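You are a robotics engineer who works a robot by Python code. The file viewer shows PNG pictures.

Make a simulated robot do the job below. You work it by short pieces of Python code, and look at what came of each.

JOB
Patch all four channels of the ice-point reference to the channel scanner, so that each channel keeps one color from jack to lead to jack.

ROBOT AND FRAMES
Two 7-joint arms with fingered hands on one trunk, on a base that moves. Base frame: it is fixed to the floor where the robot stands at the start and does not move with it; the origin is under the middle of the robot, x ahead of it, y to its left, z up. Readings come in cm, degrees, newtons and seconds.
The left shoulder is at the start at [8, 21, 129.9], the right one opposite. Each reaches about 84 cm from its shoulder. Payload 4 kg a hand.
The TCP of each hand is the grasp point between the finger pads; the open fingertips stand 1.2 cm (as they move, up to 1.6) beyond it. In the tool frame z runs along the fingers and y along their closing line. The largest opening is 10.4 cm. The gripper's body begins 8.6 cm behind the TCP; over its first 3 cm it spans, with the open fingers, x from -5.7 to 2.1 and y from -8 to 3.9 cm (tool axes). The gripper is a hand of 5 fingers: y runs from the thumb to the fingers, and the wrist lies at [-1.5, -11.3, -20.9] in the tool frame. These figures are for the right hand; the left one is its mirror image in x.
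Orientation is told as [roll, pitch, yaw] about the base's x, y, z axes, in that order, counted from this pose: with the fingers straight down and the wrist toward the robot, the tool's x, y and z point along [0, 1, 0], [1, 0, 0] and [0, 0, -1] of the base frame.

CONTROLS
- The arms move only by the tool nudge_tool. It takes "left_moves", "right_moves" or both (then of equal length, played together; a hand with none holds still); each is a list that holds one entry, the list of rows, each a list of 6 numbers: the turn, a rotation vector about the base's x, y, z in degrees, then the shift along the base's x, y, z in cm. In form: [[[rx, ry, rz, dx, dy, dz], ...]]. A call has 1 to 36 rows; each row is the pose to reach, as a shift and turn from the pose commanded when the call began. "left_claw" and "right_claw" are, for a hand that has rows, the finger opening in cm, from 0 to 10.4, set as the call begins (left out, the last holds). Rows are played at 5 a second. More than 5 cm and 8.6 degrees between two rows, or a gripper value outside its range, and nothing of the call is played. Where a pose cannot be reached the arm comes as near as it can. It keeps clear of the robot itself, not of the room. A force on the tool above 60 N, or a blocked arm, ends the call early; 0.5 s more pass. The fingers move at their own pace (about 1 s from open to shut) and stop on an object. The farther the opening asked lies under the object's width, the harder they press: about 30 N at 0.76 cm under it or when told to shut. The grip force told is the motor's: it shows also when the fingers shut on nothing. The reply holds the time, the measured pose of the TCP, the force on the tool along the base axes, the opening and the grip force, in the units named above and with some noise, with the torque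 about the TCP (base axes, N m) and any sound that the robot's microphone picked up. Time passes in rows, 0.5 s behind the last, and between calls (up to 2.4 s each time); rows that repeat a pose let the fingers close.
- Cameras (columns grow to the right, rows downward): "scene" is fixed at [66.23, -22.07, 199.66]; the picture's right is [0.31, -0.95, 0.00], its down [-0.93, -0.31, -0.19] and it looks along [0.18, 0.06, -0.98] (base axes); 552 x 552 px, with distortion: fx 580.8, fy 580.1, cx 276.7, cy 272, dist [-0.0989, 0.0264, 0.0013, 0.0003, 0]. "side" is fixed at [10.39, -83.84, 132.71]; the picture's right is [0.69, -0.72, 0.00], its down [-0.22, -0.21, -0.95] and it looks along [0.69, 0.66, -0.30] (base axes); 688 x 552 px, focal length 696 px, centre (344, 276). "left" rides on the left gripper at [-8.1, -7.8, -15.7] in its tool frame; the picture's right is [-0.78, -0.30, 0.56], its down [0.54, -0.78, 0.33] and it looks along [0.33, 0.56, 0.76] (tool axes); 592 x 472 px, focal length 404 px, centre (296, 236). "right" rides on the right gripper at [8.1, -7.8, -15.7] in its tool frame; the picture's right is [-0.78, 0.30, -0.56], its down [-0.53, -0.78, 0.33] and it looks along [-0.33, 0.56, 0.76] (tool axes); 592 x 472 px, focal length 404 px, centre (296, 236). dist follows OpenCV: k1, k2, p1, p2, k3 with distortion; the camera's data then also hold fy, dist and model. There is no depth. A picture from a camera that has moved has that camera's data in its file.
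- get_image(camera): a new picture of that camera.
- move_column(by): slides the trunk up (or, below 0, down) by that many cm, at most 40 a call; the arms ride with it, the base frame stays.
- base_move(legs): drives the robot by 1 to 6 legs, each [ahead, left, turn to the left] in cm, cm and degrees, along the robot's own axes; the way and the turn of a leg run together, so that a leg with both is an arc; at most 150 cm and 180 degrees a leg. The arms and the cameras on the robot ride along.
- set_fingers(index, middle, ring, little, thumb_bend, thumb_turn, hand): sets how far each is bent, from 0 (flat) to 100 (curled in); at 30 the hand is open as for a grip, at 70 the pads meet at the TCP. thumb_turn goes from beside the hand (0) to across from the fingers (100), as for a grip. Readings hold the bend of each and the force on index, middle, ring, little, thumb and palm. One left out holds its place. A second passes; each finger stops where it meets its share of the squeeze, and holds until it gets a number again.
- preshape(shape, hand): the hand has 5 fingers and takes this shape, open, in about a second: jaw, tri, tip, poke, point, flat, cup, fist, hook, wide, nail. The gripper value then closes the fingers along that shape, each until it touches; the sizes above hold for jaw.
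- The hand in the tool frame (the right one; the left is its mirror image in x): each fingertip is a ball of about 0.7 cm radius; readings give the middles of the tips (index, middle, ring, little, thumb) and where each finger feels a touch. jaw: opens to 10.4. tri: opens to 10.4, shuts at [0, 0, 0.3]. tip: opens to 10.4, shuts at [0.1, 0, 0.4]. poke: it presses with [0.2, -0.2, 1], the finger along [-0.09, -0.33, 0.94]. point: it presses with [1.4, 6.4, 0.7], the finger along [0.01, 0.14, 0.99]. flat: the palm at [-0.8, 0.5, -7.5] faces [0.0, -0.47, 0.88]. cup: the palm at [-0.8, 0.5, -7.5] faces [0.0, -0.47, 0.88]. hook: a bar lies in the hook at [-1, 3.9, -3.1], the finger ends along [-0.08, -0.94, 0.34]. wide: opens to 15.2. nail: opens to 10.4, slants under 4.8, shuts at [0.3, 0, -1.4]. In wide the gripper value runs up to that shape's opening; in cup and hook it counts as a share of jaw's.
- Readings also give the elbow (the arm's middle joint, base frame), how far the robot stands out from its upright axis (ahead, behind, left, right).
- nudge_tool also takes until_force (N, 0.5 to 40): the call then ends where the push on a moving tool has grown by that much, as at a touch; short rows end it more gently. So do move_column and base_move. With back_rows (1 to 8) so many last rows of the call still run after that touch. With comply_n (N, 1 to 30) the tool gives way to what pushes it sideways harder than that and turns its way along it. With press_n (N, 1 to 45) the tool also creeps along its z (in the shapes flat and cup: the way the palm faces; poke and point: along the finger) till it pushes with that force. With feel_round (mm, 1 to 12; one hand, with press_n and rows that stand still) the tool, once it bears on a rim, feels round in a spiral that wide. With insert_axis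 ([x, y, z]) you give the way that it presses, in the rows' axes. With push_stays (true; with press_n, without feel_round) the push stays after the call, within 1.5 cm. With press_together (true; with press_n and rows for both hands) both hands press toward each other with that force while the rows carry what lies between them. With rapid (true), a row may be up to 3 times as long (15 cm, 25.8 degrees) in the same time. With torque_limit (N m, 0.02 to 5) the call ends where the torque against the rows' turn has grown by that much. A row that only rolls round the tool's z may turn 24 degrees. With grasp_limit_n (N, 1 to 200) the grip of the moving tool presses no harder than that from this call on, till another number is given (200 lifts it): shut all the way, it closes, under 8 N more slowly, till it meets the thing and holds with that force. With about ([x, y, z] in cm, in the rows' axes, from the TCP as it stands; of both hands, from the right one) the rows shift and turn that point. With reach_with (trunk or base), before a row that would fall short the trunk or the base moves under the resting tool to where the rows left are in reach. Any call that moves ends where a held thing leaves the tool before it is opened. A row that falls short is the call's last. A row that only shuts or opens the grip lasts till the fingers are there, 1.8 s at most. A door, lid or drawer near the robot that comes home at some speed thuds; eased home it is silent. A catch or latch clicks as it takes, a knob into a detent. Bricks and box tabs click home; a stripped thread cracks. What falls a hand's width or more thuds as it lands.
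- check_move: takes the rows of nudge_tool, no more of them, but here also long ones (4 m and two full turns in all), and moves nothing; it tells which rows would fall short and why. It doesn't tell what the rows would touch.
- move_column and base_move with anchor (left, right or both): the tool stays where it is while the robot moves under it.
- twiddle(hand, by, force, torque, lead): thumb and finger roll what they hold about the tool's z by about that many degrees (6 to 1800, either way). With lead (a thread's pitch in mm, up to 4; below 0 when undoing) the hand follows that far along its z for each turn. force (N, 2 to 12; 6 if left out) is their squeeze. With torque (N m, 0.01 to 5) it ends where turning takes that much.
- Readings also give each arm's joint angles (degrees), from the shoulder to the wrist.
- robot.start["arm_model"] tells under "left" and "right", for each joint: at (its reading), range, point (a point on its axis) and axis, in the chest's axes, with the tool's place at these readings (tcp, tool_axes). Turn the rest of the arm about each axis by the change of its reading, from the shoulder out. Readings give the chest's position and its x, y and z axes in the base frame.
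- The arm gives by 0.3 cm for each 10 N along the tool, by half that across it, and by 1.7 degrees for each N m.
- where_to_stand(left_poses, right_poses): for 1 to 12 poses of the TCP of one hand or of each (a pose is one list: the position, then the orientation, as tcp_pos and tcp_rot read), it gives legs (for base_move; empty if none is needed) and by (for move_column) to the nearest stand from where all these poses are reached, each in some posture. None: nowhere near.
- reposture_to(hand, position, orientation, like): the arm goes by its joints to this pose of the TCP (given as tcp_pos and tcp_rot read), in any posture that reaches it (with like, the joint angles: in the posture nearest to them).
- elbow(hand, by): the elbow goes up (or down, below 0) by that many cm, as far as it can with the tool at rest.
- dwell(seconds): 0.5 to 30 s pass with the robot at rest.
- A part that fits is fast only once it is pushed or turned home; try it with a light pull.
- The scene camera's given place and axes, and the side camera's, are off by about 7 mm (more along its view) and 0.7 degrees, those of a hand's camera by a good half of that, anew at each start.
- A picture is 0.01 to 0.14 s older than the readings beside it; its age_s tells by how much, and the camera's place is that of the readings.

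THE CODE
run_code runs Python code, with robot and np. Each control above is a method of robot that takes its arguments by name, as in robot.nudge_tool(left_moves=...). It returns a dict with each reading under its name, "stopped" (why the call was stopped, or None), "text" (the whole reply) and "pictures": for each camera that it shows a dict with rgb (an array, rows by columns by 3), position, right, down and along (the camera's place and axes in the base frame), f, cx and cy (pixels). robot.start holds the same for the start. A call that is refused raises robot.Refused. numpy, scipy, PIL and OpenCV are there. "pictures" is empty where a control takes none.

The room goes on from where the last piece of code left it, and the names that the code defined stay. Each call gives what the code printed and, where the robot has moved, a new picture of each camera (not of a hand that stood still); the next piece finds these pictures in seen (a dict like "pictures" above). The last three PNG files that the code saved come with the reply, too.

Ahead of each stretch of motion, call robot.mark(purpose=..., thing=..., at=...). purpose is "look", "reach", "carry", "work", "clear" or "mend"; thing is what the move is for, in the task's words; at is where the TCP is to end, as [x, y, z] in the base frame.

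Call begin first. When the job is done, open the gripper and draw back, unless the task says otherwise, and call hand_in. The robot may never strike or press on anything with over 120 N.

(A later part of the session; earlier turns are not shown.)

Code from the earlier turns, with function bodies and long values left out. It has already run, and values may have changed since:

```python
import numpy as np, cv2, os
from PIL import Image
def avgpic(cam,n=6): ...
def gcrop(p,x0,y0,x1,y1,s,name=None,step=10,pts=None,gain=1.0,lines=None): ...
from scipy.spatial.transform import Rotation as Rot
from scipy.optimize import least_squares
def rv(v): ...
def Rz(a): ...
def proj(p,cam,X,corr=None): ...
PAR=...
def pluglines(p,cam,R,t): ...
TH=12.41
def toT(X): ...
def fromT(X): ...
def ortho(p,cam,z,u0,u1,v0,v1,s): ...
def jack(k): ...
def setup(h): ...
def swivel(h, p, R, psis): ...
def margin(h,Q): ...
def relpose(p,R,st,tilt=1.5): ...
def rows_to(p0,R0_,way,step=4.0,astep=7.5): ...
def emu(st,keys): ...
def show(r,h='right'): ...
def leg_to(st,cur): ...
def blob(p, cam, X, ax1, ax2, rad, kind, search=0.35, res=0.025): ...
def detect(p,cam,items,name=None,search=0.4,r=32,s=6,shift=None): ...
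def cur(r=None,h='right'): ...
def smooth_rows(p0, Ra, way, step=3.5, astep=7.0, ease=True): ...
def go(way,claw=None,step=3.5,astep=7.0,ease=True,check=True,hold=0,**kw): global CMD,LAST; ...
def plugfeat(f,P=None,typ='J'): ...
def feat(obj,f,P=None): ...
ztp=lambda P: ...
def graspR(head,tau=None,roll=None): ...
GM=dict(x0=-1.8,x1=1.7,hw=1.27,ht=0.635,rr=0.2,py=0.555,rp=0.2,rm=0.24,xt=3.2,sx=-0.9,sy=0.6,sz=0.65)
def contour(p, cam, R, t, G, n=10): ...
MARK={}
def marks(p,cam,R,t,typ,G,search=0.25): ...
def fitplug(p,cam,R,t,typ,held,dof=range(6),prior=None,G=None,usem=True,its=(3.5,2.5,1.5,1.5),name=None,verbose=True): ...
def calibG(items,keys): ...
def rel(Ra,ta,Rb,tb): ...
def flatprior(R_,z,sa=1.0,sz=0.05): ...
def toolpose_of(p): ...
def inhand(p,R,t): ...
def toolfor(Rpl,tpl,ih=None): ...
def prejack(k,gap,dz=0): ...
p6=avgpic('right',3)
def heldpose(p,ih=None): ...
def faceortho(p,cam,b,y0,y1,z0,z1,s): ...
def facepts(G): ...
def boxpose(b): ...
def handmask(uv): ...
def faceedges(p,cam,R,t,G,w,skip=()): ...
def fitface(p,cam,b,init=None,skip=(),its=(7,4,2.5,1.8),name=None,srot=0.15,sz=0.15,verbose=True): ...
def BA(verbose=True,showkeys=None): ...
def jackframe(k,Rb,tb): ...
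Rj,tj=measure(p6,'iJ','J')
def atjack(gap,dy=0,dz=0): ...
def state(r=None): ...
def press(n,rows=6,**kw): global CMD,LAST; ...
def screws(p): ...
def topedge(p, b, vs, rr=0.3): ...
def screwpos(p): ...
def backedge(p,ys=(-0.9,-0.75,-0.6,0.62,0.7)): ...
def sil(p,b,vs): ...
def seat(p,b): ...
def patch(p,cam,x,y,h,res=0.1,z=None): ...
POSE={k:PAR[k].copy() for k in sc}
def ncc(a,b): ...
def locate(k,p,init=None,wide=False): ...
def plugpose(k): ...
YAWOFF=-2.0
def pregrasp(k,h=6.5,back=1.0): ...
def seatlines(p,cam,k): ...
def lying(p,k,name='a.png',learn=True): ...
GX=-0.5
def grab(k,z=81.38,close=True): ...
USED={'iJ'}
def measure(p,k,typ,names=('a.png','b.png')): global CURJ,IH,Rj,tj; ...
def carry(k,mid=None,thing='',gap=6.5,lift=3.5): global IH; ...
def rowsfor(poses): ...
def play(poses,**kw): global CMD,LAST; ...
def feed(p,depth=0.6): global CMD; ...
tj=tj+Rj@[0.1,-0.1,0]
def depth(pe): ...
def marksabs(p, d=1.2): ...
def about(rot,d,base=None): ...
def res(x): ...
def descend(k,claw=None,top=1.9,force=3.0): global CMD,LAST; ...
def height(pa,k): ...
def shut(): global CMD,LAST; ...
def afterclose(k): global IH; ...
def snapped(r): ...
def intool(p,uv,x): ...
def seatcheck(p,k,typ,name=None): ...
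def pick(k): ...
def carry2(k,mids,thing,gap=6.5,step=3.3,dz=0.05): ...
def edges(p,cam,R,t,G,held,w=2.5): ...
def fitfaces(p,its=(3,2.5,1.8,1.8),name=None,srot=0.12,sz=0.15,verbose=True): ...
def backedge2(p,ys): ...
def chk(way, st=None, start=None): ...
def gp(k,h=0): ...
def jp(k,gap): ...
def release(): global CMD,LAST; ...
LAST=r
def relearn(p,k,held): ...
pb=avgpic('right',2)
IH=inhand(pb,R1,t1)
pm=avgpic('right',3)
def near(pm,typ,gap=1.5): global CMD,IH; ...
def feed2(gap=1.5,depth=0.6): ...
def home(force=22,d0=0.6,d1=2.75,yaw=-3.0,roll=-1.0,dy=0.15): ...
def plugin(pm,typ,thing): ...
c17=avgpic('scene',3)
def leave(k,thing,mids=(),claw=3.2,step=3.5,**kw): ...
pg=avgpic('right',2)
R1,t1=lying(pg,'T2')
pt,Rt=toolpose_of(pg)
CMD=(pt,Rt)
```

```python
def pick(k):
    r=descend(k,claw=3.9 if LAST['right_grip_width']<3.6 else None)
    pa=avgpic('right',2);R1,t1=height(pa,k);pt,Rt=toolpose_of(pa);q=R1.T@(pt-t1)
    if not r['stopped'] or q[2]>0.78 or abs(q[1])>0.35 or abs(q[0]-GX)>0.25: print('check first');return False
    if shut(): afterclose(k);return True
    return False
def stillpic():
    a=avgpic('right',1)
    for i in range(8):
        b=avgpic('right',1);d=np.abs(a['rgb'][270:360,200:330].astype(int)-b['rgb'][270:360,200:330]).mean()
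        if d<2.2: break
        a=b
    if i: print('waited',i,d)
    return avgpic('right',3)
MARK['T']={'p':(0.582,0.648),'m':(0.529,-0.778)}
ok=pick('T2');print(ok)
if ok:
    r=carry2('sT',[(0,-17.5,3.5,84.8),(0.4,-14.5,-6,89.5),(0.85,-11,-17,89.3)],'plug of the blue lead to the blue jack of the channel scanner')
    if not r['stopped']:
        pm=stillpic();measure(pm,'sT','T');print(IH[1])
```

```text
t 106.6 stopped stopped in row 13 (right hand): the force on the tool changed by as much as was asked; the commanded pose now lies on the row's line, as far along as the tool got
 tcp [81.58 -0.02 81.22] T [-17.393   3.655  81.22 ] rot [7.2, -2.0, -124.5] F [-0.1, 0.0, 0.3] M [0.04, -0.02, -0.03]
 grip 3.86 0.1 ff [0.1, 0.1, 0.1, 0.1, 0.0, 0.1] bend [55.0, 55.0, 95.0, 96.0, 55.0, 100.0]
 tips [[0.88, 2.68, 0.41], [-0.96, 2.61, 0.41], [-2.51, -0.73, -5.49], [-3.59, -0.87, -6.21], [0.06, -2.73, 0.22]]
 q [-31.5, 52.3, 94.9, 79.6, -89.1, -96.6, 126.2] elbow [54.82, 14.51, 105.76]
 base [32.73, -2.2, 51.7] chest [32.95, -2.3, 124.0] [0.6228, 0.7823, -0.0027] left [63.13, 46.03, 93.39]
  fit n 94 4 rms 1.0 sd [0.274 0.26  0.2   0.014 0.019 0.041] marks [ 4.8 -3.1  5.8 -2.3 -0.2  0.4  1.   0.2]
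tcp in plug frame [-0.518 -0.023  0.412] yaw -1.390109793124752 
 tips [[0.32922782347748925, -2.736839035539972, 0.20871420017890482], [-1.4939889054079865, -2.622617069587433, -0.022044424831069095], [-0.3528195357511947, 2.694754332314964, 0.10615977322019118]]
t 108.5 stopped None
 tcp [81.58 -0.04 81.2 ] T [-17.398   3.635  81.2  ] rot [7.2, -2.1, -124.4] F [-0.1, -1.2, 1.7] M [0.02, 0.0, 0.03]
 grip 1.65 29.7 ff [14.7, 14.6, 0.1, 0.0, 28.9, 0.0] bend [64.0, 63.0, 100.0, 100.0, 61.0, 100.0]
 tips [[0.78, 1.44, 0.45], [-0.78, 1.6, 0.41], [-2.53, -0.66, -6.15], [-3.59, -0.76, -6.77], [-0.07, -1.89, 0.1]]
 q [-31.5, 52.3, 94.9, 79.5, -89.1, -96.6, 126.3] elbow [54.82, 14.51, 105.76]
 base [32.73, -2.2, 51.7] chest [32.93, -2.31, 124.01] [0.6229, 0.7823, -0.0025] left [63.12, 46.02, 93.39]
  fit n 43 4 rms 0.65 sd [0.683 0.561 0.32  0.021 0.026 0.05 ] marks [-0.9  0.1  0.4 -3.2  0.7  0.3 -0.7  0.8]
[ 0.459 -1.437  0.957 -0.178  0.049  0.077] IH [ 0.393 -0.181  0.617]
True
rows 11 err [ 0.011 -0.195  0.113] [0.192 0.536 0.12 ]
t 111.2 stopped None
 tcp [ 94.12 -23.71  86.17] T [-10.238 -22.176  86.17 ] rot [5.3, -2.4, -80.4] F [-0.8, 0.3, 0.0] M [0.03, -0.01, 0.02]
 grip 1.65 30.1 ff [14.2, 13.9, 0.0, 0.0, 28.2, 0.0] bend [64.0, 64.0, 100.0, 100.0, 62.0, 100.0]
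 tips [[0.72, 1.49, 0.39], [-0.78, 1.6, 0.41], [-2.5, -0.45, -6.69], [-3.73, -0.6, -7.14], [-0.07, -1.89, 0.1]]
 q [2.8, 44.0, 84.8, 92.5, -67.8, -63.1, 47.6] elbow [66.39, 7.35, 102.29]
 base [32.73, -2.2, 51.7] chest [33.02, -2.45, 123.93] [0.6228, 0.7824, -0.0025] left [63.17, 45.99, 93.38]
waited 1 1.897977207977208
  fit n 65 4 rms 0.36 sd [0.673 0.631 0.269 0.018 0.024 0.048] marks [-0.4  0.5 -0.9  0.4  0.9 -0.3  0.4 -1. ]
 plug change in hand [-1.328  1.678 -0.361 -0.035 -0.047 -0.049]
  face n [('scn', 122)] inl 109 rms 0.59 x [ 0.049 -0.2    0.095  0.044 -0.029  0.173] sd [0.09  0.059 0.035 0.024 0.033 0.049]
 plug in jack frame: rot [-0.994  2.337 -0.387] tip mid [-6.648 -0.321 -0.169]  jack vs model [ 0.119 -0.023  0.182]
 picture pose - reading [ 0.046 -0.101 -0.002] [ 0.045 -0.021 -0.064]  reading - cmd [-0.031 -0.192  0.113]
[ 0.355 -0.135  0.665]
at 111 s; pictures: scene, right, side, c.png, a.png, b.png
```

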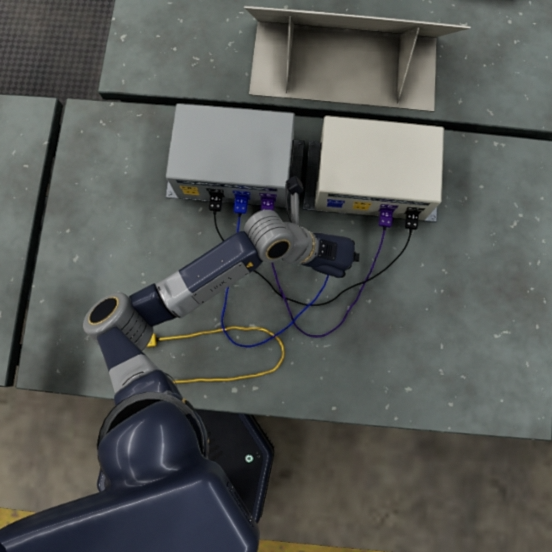

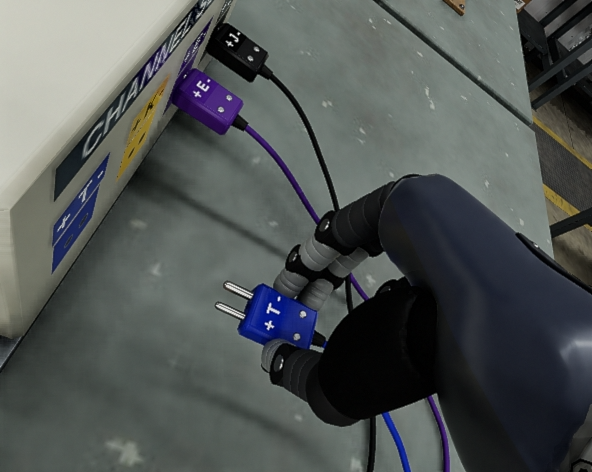

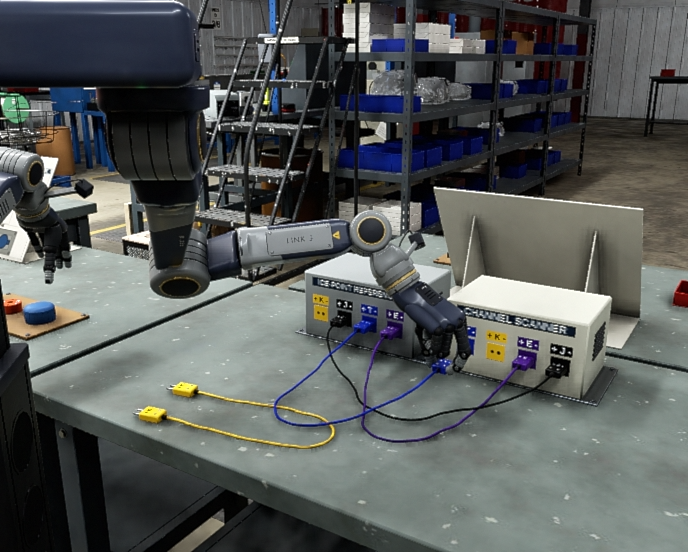

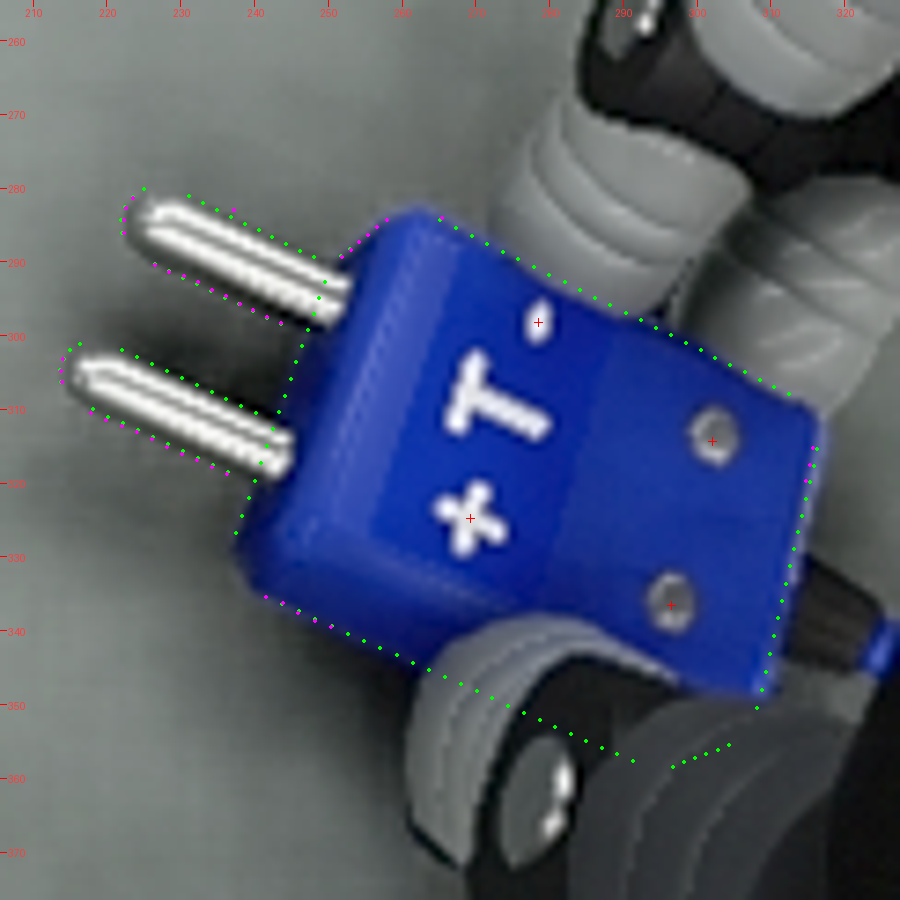

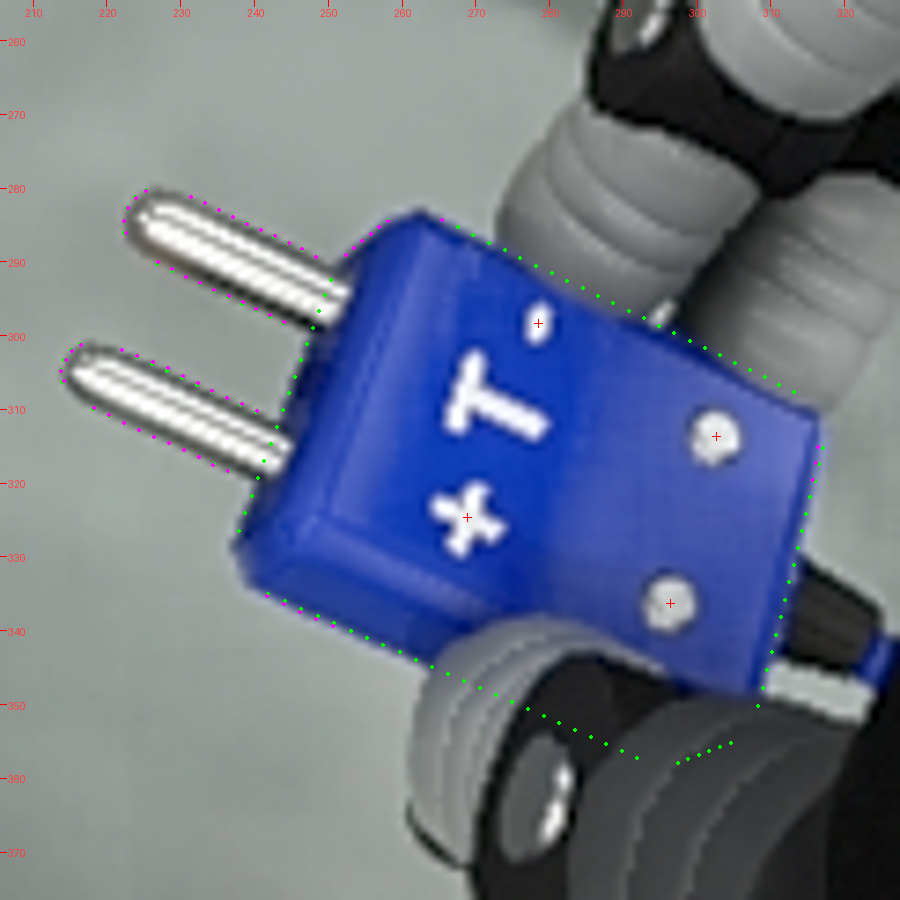

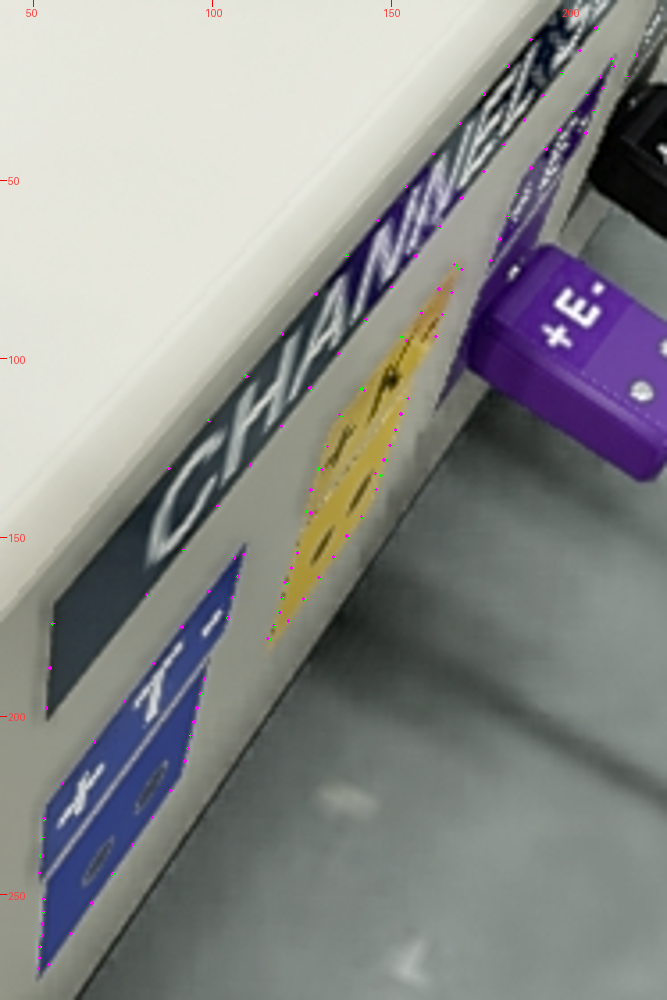

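```python
_fe=faceedges
SKIPY=True
def faceedges(p,cam,R,t,G,w,skip=()):
    if SKIPY:
        i=0 if np.linalg.norm(t[:2]-PAR['ice'][:2])<5 else 1
        skip=list(skip)+[f'j{i}',f'l{i}']
    return _fe(p,cam,R,t,G,w,skip)
ta=tj.copy()
Rj2,tj2=jackframe('sT',*fitfaces(pm)['scn']);print(Rj.T@(tj2-ta))
for nm,pp,k in(('p6',p6,'iJ'),):
    U0=USED;USED=set();print(Rz(TH).T@(jackframe(k,*fitfaces(pp)['ice'])[1]-jack(k)));USED=U0
Rj,tj=Rj2,tj2
```

```text
face n [('scn', 88)] inl 88 rms 0.37 x [ 0.043 -0.145  0.086  0.063 -0.037  0.152] sd [0.093 0.065 0.036 0.026 0.035 0.053]
[ 0.001 -0.006 -0.025]
  face n [('ice', 149)] inl 148 rms 0.36 x [-0.017 -0.001 -0.079  0.028  0.005  0.167] sd [0.092 0.05  0.033 0.022 0.028 0.042]
[ 0.017 -0.005  0.169]
at 111 s; pictures: none, as the robot has not moved
```

```python
r,pe=plugin(pm,'T','push the blue plug into the blue jack of the channel scanner')
```

```text
rows 4 err [-0.088  0.138 -0.206] [-0.3   -0.295  0.16 ]
t 112.4 stopped None
 tcp [ 99.04 -22.29  85.98] T [ -5.127 -21.847  85.98 ] rot [7.8, -1.6, -80.0] F [-0.3, -0.5, -0.4] M [-0.04, -0.02, 0.02]
 grip 1.65 30.5 ff [14.2, 13.8, 0.0, 0.1, 28.1, 0.0] bend [64.0, 64.0, 100.0, 100.0, 62.0, 100.0]
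 tips [[0.72, 1.49, 0.39], [-0.78, 1.6, 0.41], [-2.5, -0.45, -6.69], [-3.73, -0.6, -7.14], [-0.07, -1.89, 0.1]]
 q [8.6, 47.6, 79.7, 83.3, -70.8, -61.5, 53.0] elbow [68.92, 6.8, 103.39]
 base [32.73, -2.2, 51.7] chest [33.04, -2.45, 123.93] [0.6228, 0.7823, -0.0025] left [63.17, 45.98, 93.4]
 => tip in jack frame [-1.555  0.158 -0.192] rot [-0.355 -0.224  0.161] F [-0.401 -0.424 -0.399] M [-0.043 -0.011  0.02 ]
["right joints allow a turn about the tool's z of: [120.0, -250.0]"]
  fit n 65 4 rms 0.35 sd [0.563 0.552 0.252 0.012 0.016 0.032] marks [-1.1  0.3 -0.6  0.3  1.1 -0.   0.6 -1.1]
 change in hand [ 0.084  0.332 -0.103 -0.003  0.003  0.007] tip [-0.003 -0.005 -0.012]
t 114.0 stopped None
 tcp [100.81 -21.94  85.99] T [ -3.323 -21.886  85.99 ] rot [8.1, -1.5, -80.2] F [-2.7, -2.5, -0.5] M [-0.03, -0.04, -0.04]
 grip 1.65 29.9 ff [15.2, 14.0, 0.0, 0.0, 28.1, 0.1] bend [64.0, 64.0, 100.0, 100.0, 62.0, 100.0]
 tips [[0.72, 1.49, 0.39], [-0.78, 1.6, 0.41], [-2.5, -0.45, -6.69], [-3.73, -0.6, -7.14], [-0.04, -1.86, 0.16]]
 q [11.4, 49.2, 77.4, 78.6, -73.1, -61.1, 56.1] elbow [69.91, 6.67, 104.07]
 base [32.73, -2.2, 51.7] chest [32.97, -2.48, 123.93] [0.6231, 0.7822, -0.002] left [63.21, 45.93, 93.36]
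 => tip in jack frame [ 0.249  0.106 -0.18 ] rot [-0.185 -0.196 -0.135] F [-3.175 -1.862 -0.491] M [-0.038 -0.033 -0.04 ]
["right joints allow a turn about the tool's z of: [110.0, -230.0]"]
t 116.1 stopped None
 tcp [102.32 -21.67  86.08] T [ -1.791 -21.946  86.08 ] rot [7.6, -2.9, -83.6] F [-14.3, -6.9, 1.5] M [0.01, 0.06, -0.05]
 grip 1.63 30.2 ff [14.7, 16.3, 0.0, 0.0, 27.5, 0.1] bend [64.0, 63.0, 100.0, 100.0, 62.0, 100.0]
 tips [[0.72, 1.49, 0.39], [-0.9, 1.68, 0.45], [-2.5, -0.45, -6.69], [-3.73, -0.6, -7.14], [-0.42, -1.82, 0.16]]
 q [14.1, 50.8, 74.3, 72.2, -79.4, -63.0, 64.4] elbow [71.13, 5.83, 104.83]
 base [32.72, -2.2, 51.7] chest [32.74, -2.48, 123.89] [0.623, 0.7822, -0.0001] left [63.06, 45.88, 93.44]
 => tip in jack frame [ 1.774 -0.186 -0.131] rot [-1.56   0.411 -3.547] F [-15.444  -3.669   1.541] M [ 0.023  0.056 -0.05 ]
["right joints allow a turn about the tool's z of: [90.0, -220.0]", 'heard: snap']
at 116 s; pictures: scene, right, side, c.png, a.png
```

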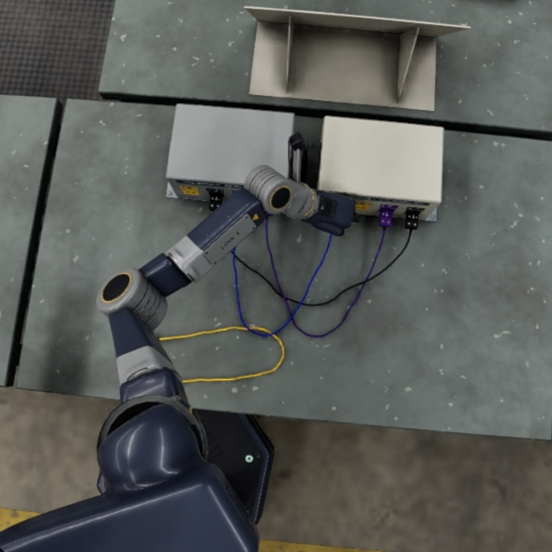

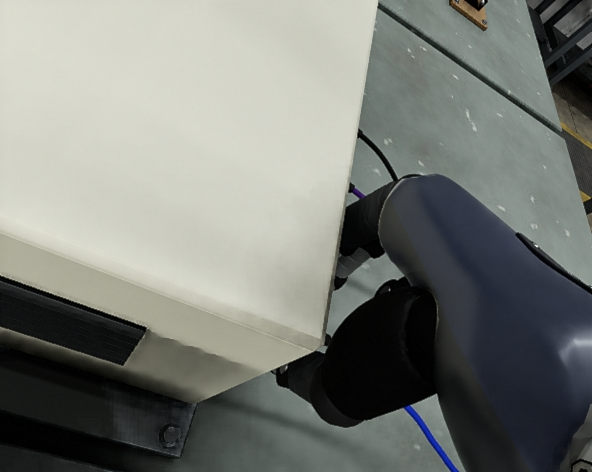

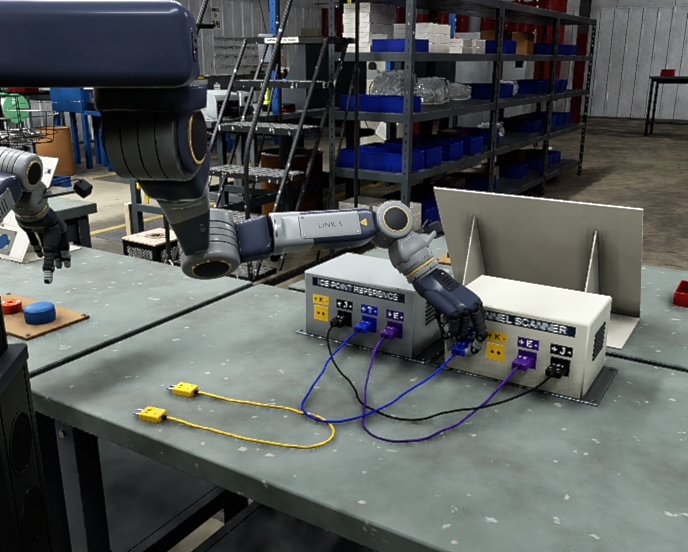

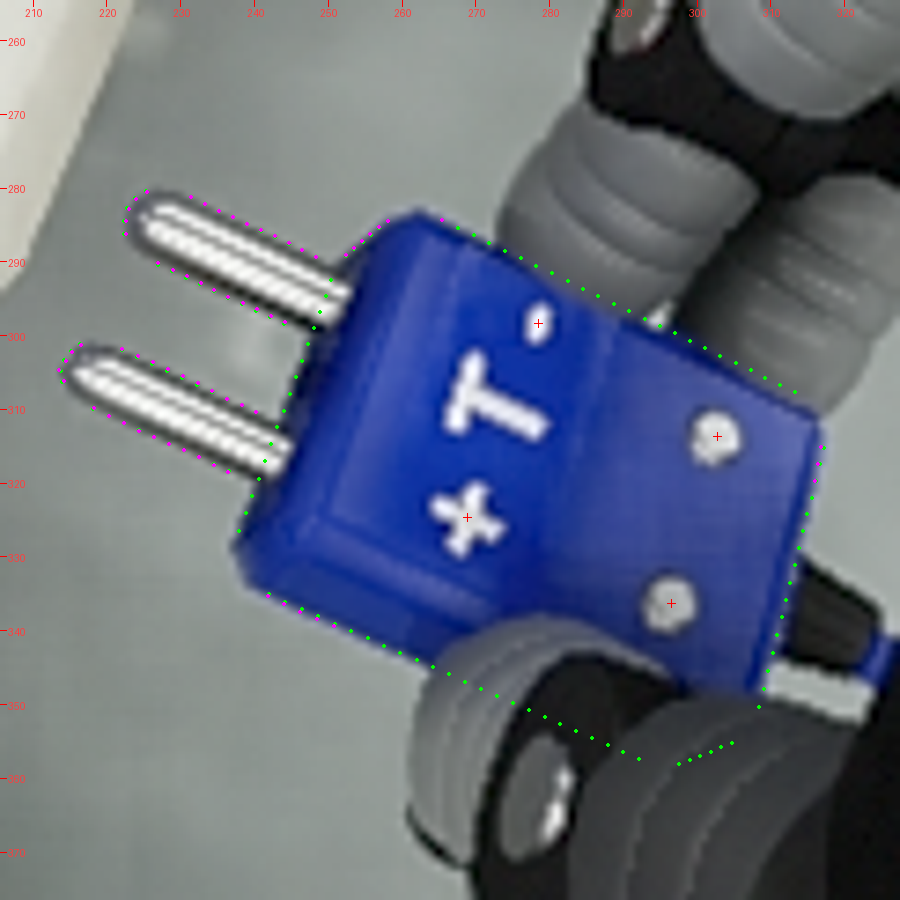

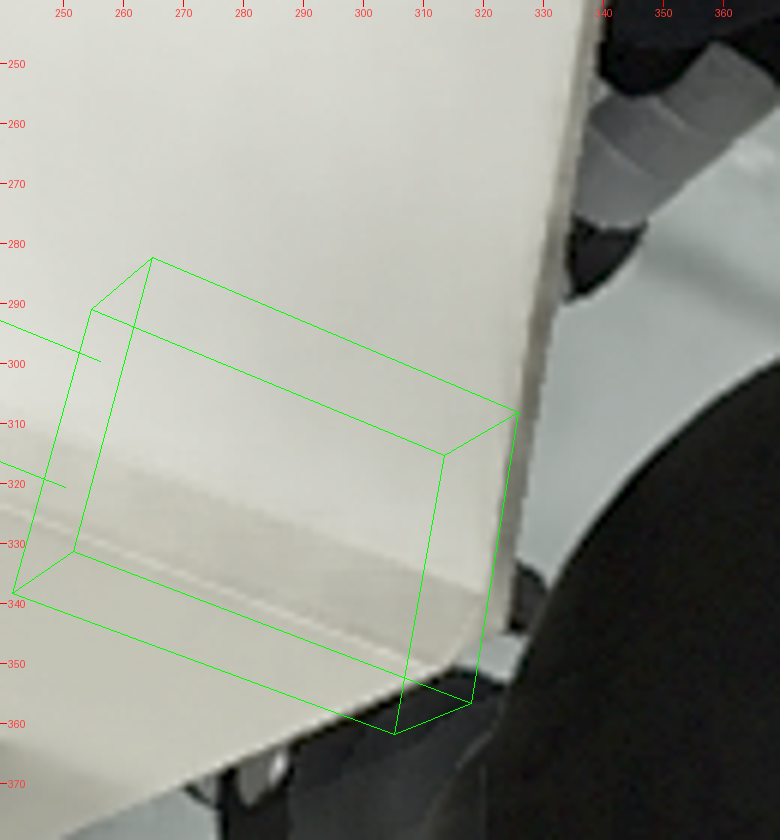

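```python
USED.add('sT')
c18=avgpic('scene',4);s18=avgpic('side',3)
ortho(c18,'scene',80.3,-46,6,-45,25,18).save('a.png')
gcrop(s18,240,330,480,460,6,'b.png',gain=1.2,step=20)
```

```text
at 116 s; pictures: a.png, b.png
```

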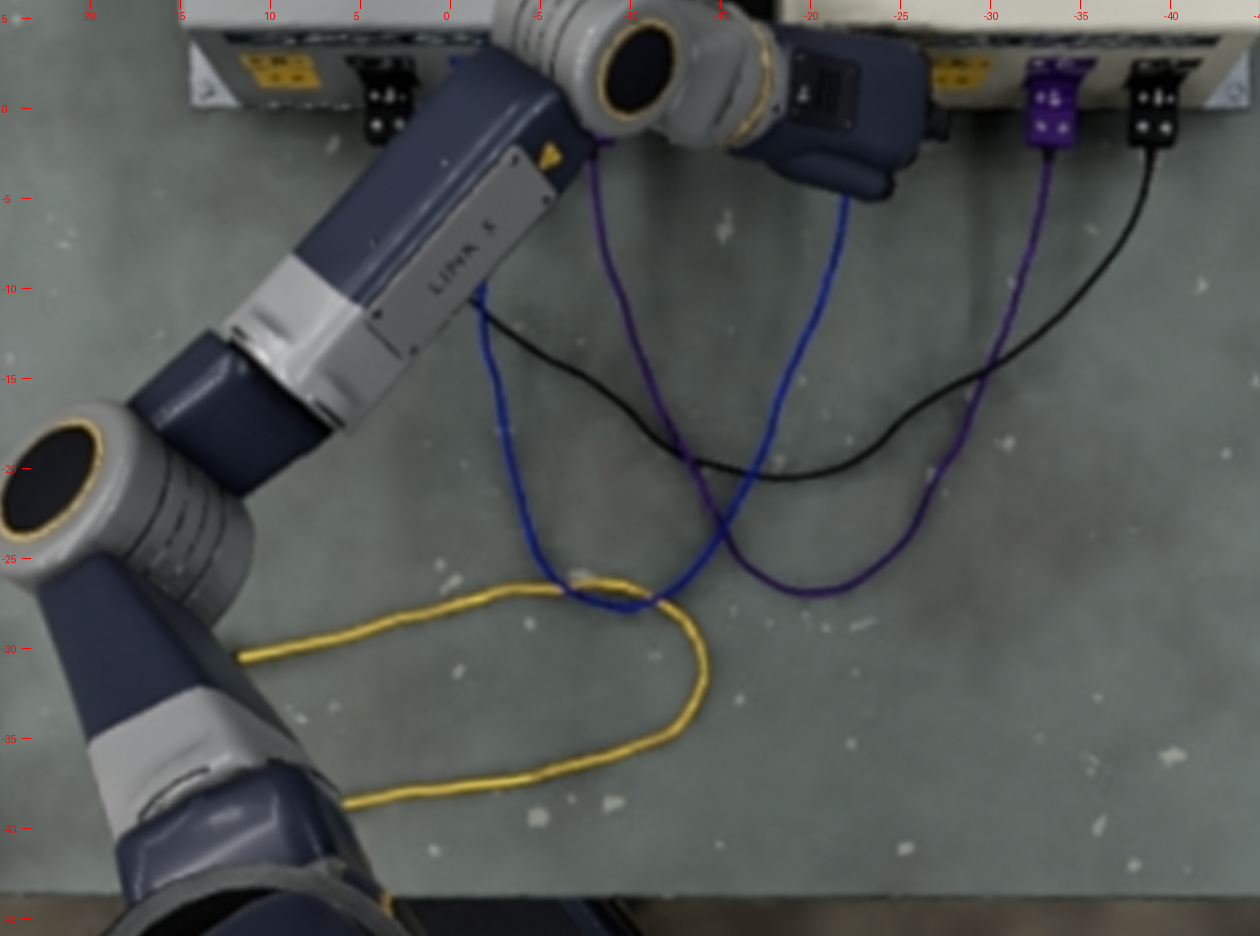

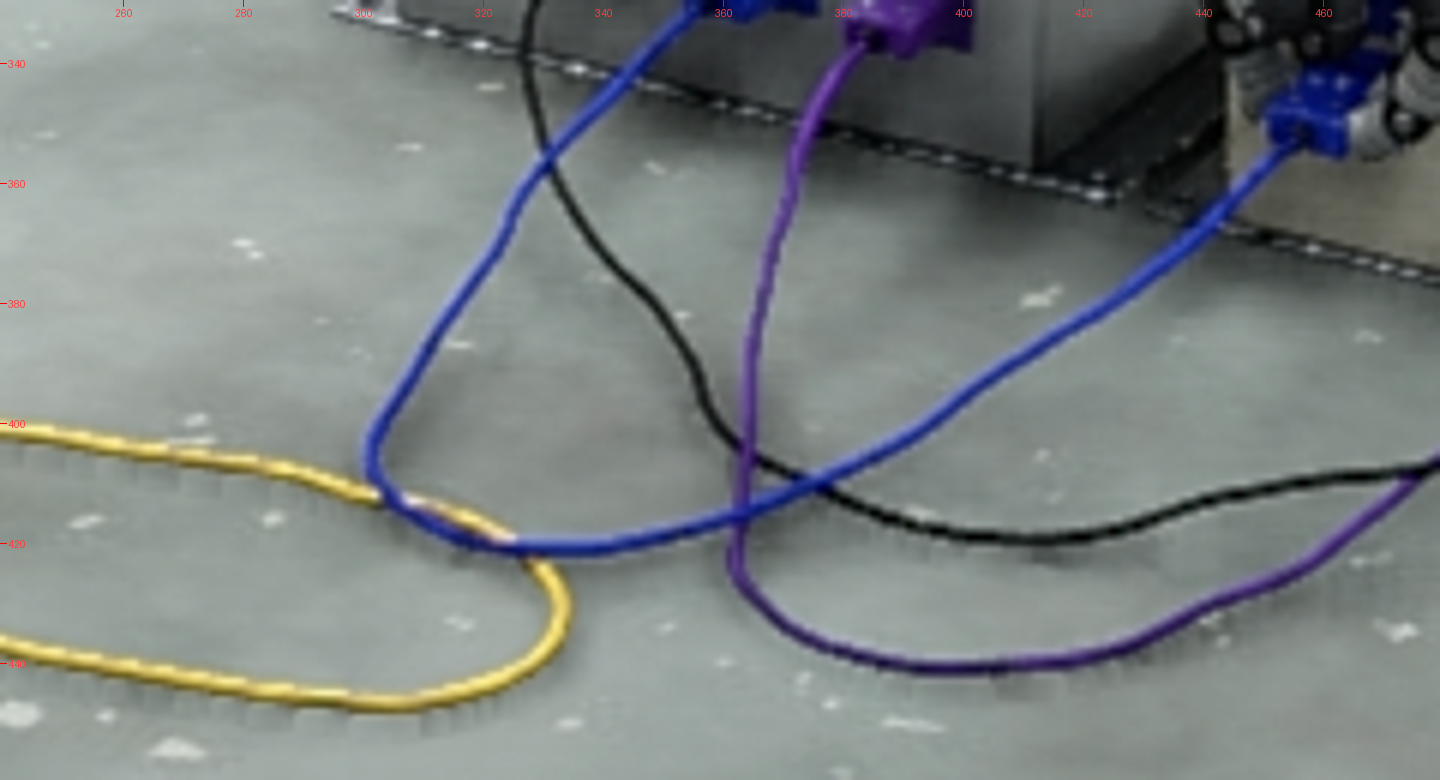

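```python
def gph(u,v,head,h=0): return fromT([u,v,81.2+h]),graspR(TH+head+YAWOFF)
w0=[(cur()[0]+Rj@[-3,0,4.5],cur()[1]),gph(-16,-10,35,10)]
k1=[gp('K1',4.2),gp('K1',-0.3),gph(-33,13,100,4),gph(-34,5,85,11),gph(-32,-6,55,15),gph(-22,-20,20,13),jp('sK',6.5),jp('sK',-2.7)]
print(chk(w0+k1))
for u,v,hd_ in((-39.8,12,102),(-39,11.5,120),(-38.5,11,135),(-36,8,138)):
    print(hd_,chk(w0+[gph(u,v,hd_,4.2),gph(u,v,hd_,-0.3),gph(u,v,hd_,5),gph(-25,12,60,8),jp('iK',6.5),jp('iK',-2.7)]))
bT=toT([*LAST['robot x, y, heading'][:2],0])[0];hd=LAST['robot x, y, heading'][2]-TH
for nm,po in(('K1',gp('K1')),('K2',gp('K2')),('K2b',gph(-38.5,11,135))):
    ps=np.arange(-120,121,30);Q=swivel('right',*relpose(*po,(bT[0],bT[1],hd,-6),0),ps);print(nm);print(np.c_[ps,Q,margin('right',Q)].round(0))
```

```text
right hand would fall short: row 11, 12, 13, 14, 15, 16, 17 (row 11: the arm would meet the robot's body; short by 3.9 cm and 5.0 degrees; another posture of the arm reaches the last pose; with reach_with the robot looks for a place from which the rows are in reach)
102 every row is in reach
120 every row is in reach
135 every row is in reach
138 right hand would fall short: row 20, 21, 22 (row 20: joint 1 at its end (1 is at the shoulder); short by 3.7 cm and 15.0 degrees; another posture of the arm reaches the last pose; with reach_with the robot looks for a place from which the rows are in reach)
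K1
[[-120.   33.   73. -163.  125.    2.  -90.  167.   32.  -37.  123.  -16.]
 [ -90.   60.   64. -159.  125.  -11.  -88.  141.   21.  -45.  119.  -12.]
 [ -60.   89.   55. -160.  125.  -23.  -80.  115.    8.  -47.  114.  -13.]
 [ -30.  122.   47. -167.  125.  -30.  -68.   91.   -5.  -40.  111.  -20.]
 [   0.  159.   43.  180.  125.  -31.  -54.   64.  -13.  -29.  110.  -52.]
 [  30. -163.   47.  167.  125.  -23.  -42.   33.  -14.  -15.  111.  -56.]
 [  60. -130.   55.  160.  125.   -4.  -35.  -10.   -9.   -2.  114.  -23.]
 [  90. -101.   64.  159.  125.   18.  -39.  -54.    2.    6.  119.  -12.]
 [ 120.  -74.   73.  163.  125.   30.  -50.  -89.   15.    7.  123.  -16.]]
K2
[[-120.  -41.   72. -164.  126.   46.  -86. -132.   30.   -2.  123.  -17.]
 [ -90.  -13.   64. -161.  126.   30. -102. -153.   35.  -15.  119.  -14.]
 [ -60.   16.   56. -162.  126.    8. -111. -180.   33.  -29.  115.  -15.]
 [ -30.   49.   49. -169.  126.  -16. -110.  152.   23.  -39.  112.  -22.]
 [   0.   85.   46.  180.  126.  -35.  -98.  127.   10.  -44.  110.  -33.]
 [  30.  122.   49.  169.  126.  -49.  -80.  107.   -4.  -41.  112.  -22.]
 [  60.  155.   56.  162.  126.  -57.  -58.   90.  -15.  -33.  115.  -48.]
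 [  90. -176.   64.  161.  126.  -57.  -36.   70.  -20.  -20.  119.  -69.]
 [ 120. -149.   72.  164.  126.  -29.  -16.   25.  -17.   -6.  123.  -42.]]
K2b
[[-120.  131.   66. -176.  128.  -34.  -33.   72.  -11.  -42.  120.  -29.]
 [ -90.  160.   64. -175.  128.    1.  -25.   17.  -18.  -30.  119.  -53.]
 [ -60. -170.   62. -175.  128.   35.  -34.  -37.  -19.  -16.  118.  -63.]
 [ -30. -139.   60. -177.  128.   45.  -52.  -67.  -12.   -3.  117.  -32.]
 [   0. -107.   59.  180.  128.   42.  -71.  -89.   -0.    5.  116.  -33.]
 [  30.  -76.   60.  177.  128.   33.  -87. -111.   14.    5.  117.  -30.]
 [  60.  -45.   62.  175.  128.   18.  -99. -135.   27.   -1.  118.  -28.]
 [  90.  -15.   64.  175.  128.   -0. -103. -162.   35.  -14.  119.  -28.]
 [ 120.   14.   66.  176.  128.  -19.  -99.  171.   35.  -28.  120.  -29.]]
at 116 s; pictures: scene, side
```

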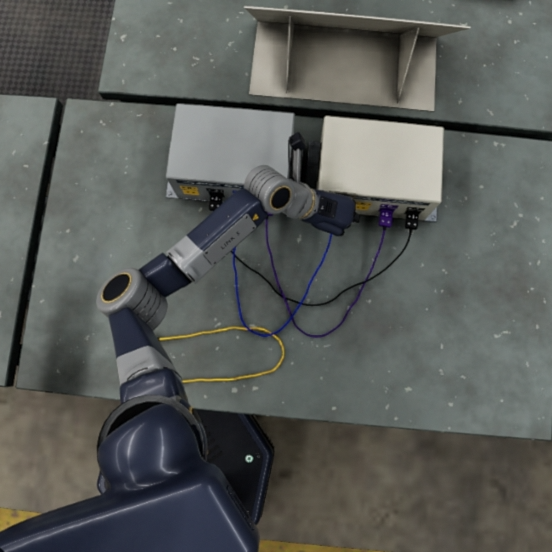

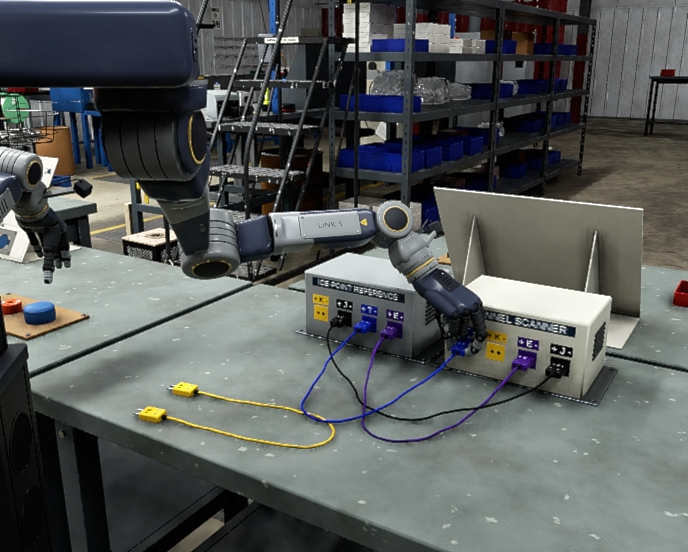

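```python
paths={'A':[gph(-33,13,100,4),gph(-34,5,85,11),gph(-32,-6,55,15),gph(-22,-20,20,13)],
'B':[gph(-33,14,100,4),gph(-33,7,80,9),gph(-29,-5,45,12),gph(-20,-20,15,12)],
'C':[gph(-33.5,14,100,4),gph(-32,8,75,8),gph(-26,-3,40,11),gph(-18,-19,15,11)]}
for dz in(0,6,10,14):
    for nm,pth in paths.items():
        print(dz,nm,chk(w0+[gp('K1',4.2),gp('K1',-0.3)]+pth+[jp('sK',6.5),jp('sK',-2.7)],(0,0,0,dz))[:150])
    for u,v,hd_ in((-39.8,12,102),(-38.5,11,135)):
        print('   K2',hd_,chk(w0+[gph(u,v,hd_,4.2),gph(u,v,hd_,-0.3),gph(u,v,hd_,5),gph(-25,12,60,8),jp('iK',6.5),jp('iK',-2.7)],(0,0,0,dz))[:150])
```

```text
0 A right hand would fall short: row 11, 12, 13, 14, 15, 16, 17 (row 11: the arm would meet the robot's body; short by 3.9 cm and 5.0 degrees; another pos
0 B right hand would fall short: row 13, 14, 15, 16, 17, 18 (row 13: the arm would meet the robot's body; short by 6.7 cm and 18.0 degrees; another postur
0 C every row is in reach
   K2 102 every row is in reach
   K2 135 every row is in reach
6 A right hand would fall short: row 13 (row 13: the arm would meet the robot's body; short by 6.1 cm and 15.0 degrees; another posture of the arm reaches
6 B every row is in reach
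6 C every row is in reach
   K2 102 every row is in reach
   K2 135 every row is in reach
10 A every row is in reach
10 B every row is in reach
10 C every row is in reach
   K2 102 every row is in reach
   K2 135 every row is in reach
14 A every row is in reach
14 B every row is in reach
14 C every row is in reach
   K2 102 every row is in reach
   K2 135 every row is in reach
at 116 s; pictures: scene, side
```

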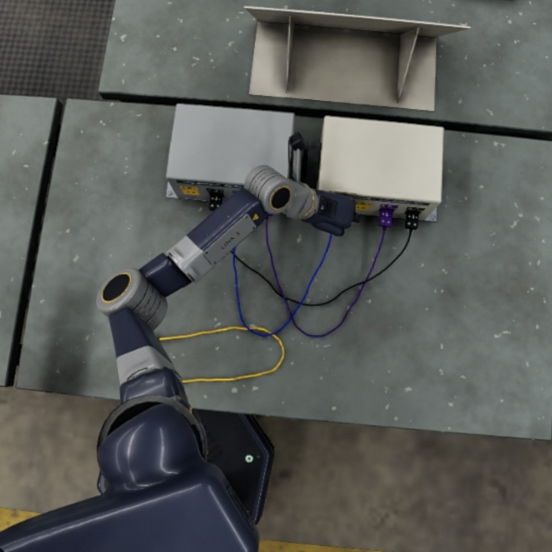

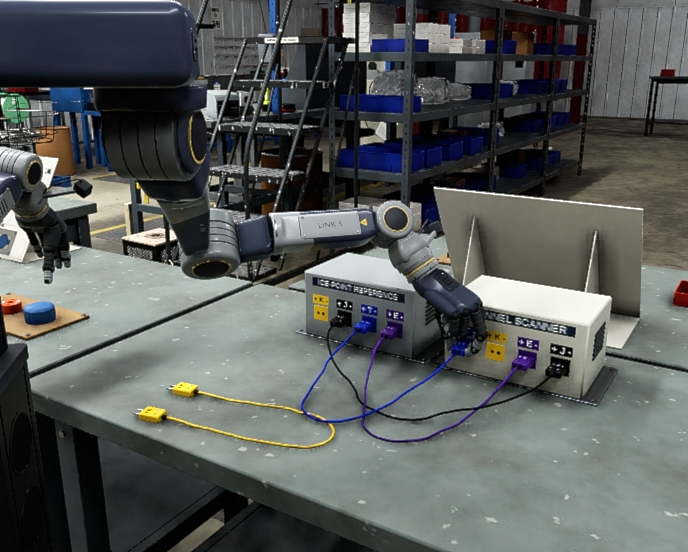

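```python
robot.mark(purpose='clear',thing='blue plug in the channel scanner',at=[float(x) for x in CMD[0]+Rj@[-2.5,0,13]])
release();p,R=CMD
r=go([(p+Rj@[-0.8,0,2.0],R),(p+Rj@[-2.5,0,3.0],R)],claw=3.4,step=3.0)
robot.mark(purpose='reach',thing='plug of the yellow lead',at=[float(x) for x in gp('K1')[0]])
r=robot.move_column(by=10);LAST=r;CMD=cur()
pgp=pregrasp('K1',h=4.2)
r=go([gph(-17,-5,45,13),gph(-29,11,92,7.5),pgp],claw=3.9,step=3.8,astep=7.5)
pg=avgpic('right',2);R1,t1=lying(pg,'K1')
pt,Rt=toolpose_of(pg);print('pic-reading',pt-cur()[0]);CMD=(pt,Rt)
```

```text
unloaded F [-5.954 -2.888  2.016] T [ -1.919 -21.877  86.22 ]
rows 3 err [ 0.289  0.099 -0.203] [ 0.236 -0.273  0.215]
t 117.9 stopped None
 tcp [100.02 -22.07  89.01] T [ -4.123 -21.843  89.01 ] rot [8.3, -2.7, -82.8] F [0.2, -0.1, -0.6] M [0.0, -0.02, 0.01]
 grip 3.41 0.0 ff [0.0, 0.0, 0.1, 0.1, 0.1, 0.0] bend [57.0, 57.0, 99.0, 99.0, 57.0, 100.0]
 tips [[0.85, 2.41, 0.42], [-0.77, 2.41, 0.38], [-2.52, -0.6, -6.04], [-3.75, -0.88, -6.65], [-0.18, -2.47, 0.2]]
 q [9.4, 51.4, 77.0, 83.2, -76.2, -64.5, 55.9] elbow [70.18, 7.85, 104.94]
 base [32.73, -2.2, 51.7] chest [33.22, -2.46, 123.77] [0.6227, 0.7824, -0.0026] left [63.14, 45.81, 93.36]
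rows 16 err [0.005 0.154 0.196] [-0.277 -0.114 -0.179]
t 124.2 stopped None
 tcp [66.57  6.14 85.72] T [-30.729  12.897  85.72 ] rot [6.7, -2.0, 22.2] F [-0.6, 0.1, 0.8] M [0.02, 0.02, 0.0]
 grip 3.67 0.1 ff [0.0, 0.0, 0.0, 0.0, 0.0, 0.0] bend [55.0, 55.0, 95.0, 96.0, 57.0, 100.0]
 tips [[0.81, 2.7, 0.41], [-0.8, 2.74, 0.43], [-2.52, -0.59, -5.53], [-3.65, -0.73, -6.02], [-0.01, -2.65, 0.31]]
 q [-19.4, -42.1, -0.1, 114.6, -34.9, -46.0, 69.6] elbow [47.15, -29.66, 113.02]
 base [32.73, -2.2, 51.7] chest [32.89, -2.42, 133.96] [0.6228, 0.7823, -0.0015] left [63.12, 45.97, 103.42]
  fit n 58 2 rms 2.53 sd [0.32  0.008 0.007] marks [-0.2 -0.2 16.2  6.7]
K1 change [ 0.     0.    -6.754  0.122  0.2    0.   ]
{'p': (0.4963312831241597, 0.8504822431318334), 'm': (0.609078582748775, -0.6080828722566283)}
pic-reading [-0.243 -0.031 -0.067]
at 124 s; pictures: scene, right, left, side, a.png
```

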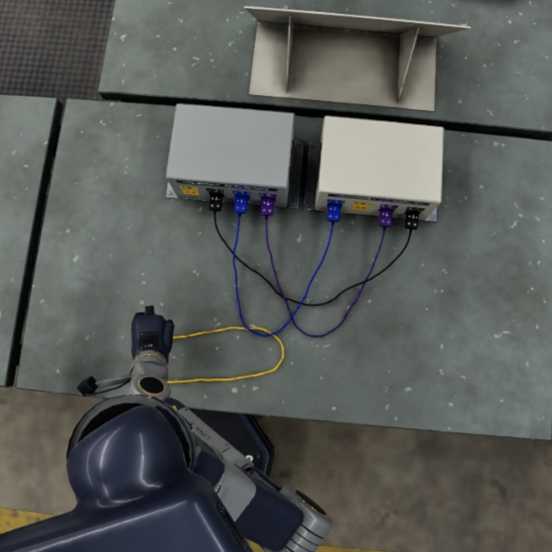

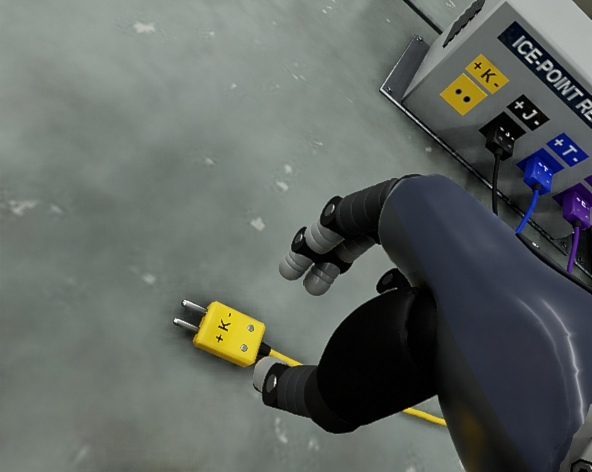

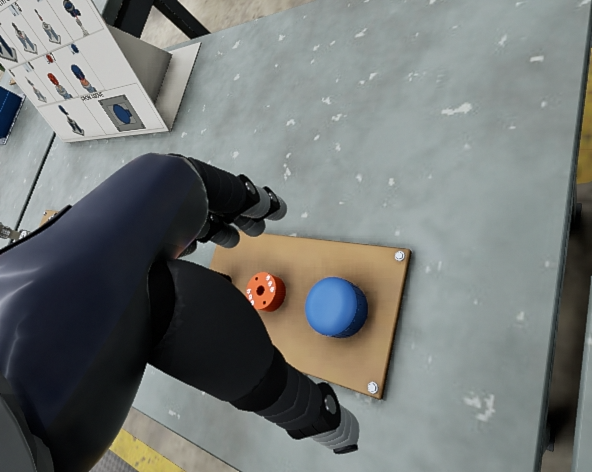

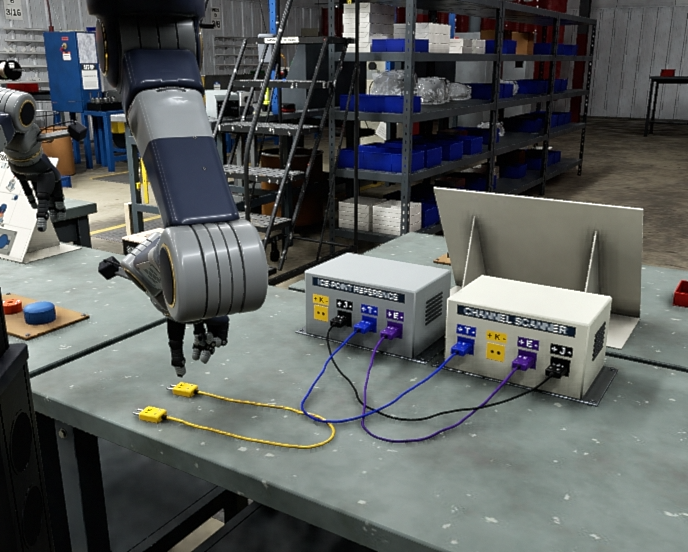

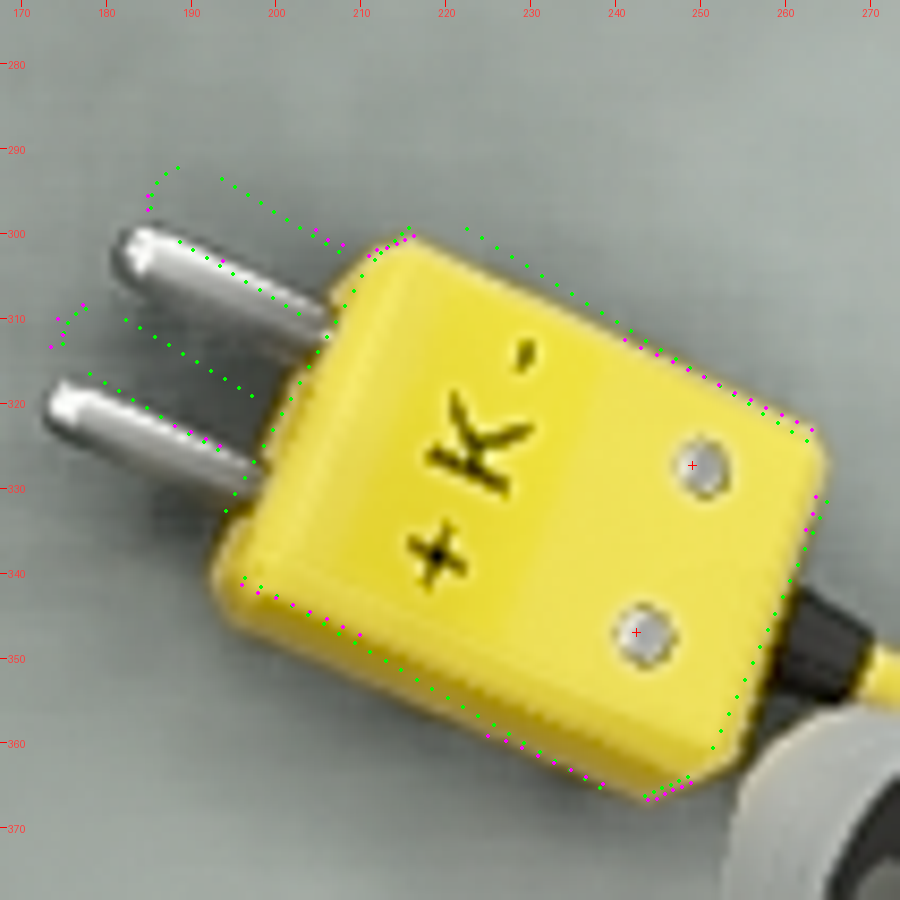

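```python
import inspect
MARK['K']={'p':(0.59,0.67),'m':(0.53,-0.77)}
print(GM)
zt=PAR['zt'][0]
X=np.array([[GM['sx'],GM['sy'],GM['sz']],[GM['sx'],-GM['sy'],GM['sz']],[0.59,0.67,GM['ht']],[0.53,-0.77,GM['ht']]])
U=np.array([[243.5,347.3],[250.2,327.6],[219,338],[229.5,314.3]])
def res(x):
    return (proj(pg,'right',X@Rz(x[2]).T+[x[0],x[1],zt+0.635])-U).ravel()
s=least_squares(res,[65.946,7.353,114.37]);print(s.x,s.fun.round(1))
POSE['K1']=s.x.copy()
Rp,tp=plugpose('K1')
R1,t1=fitplug(pg,'right',Rp,tp,'K',False,dof=[2,3,4],usem=True,its=(2.5,2,1.5),name='a.png')
print(rel(Rp,tp,R1,t1))
Image.fromarray(pg['rgb'].astype(np.uint8)).resize((1184,944),Image.LANCZOS).save('b.png')
```

```text
{'x0': -1.7585745668146215, 'x1': 1.6836030383995386, 'hw': 1.2394801063126386, 'ht': 0.6432534983991608, 'rr': 0.24839252497183484, 'py': 0.555, 'rp': 0.2, 'rm': 0.24, 'xt': 3.22, 'sx': -0.9, 'sy': 0.5983765960939573, 'sz': 0.6243775387776757}
[ 65.619   7.349 114.603] [ 0.   0.1  0.2  0.   0.  -0.2 -0.3  0.2]
  fit n 81 4 rms 1.46 sd [0.264 0.007 0.005] marks [ 7.5  2.7  8.9  1.8  0.3 -1.3 -1.4  0.9]
[ 0.     0.     0.077 -0.001  0.003  0.   ]
at 124 s; pictures: a.png, b.png
```

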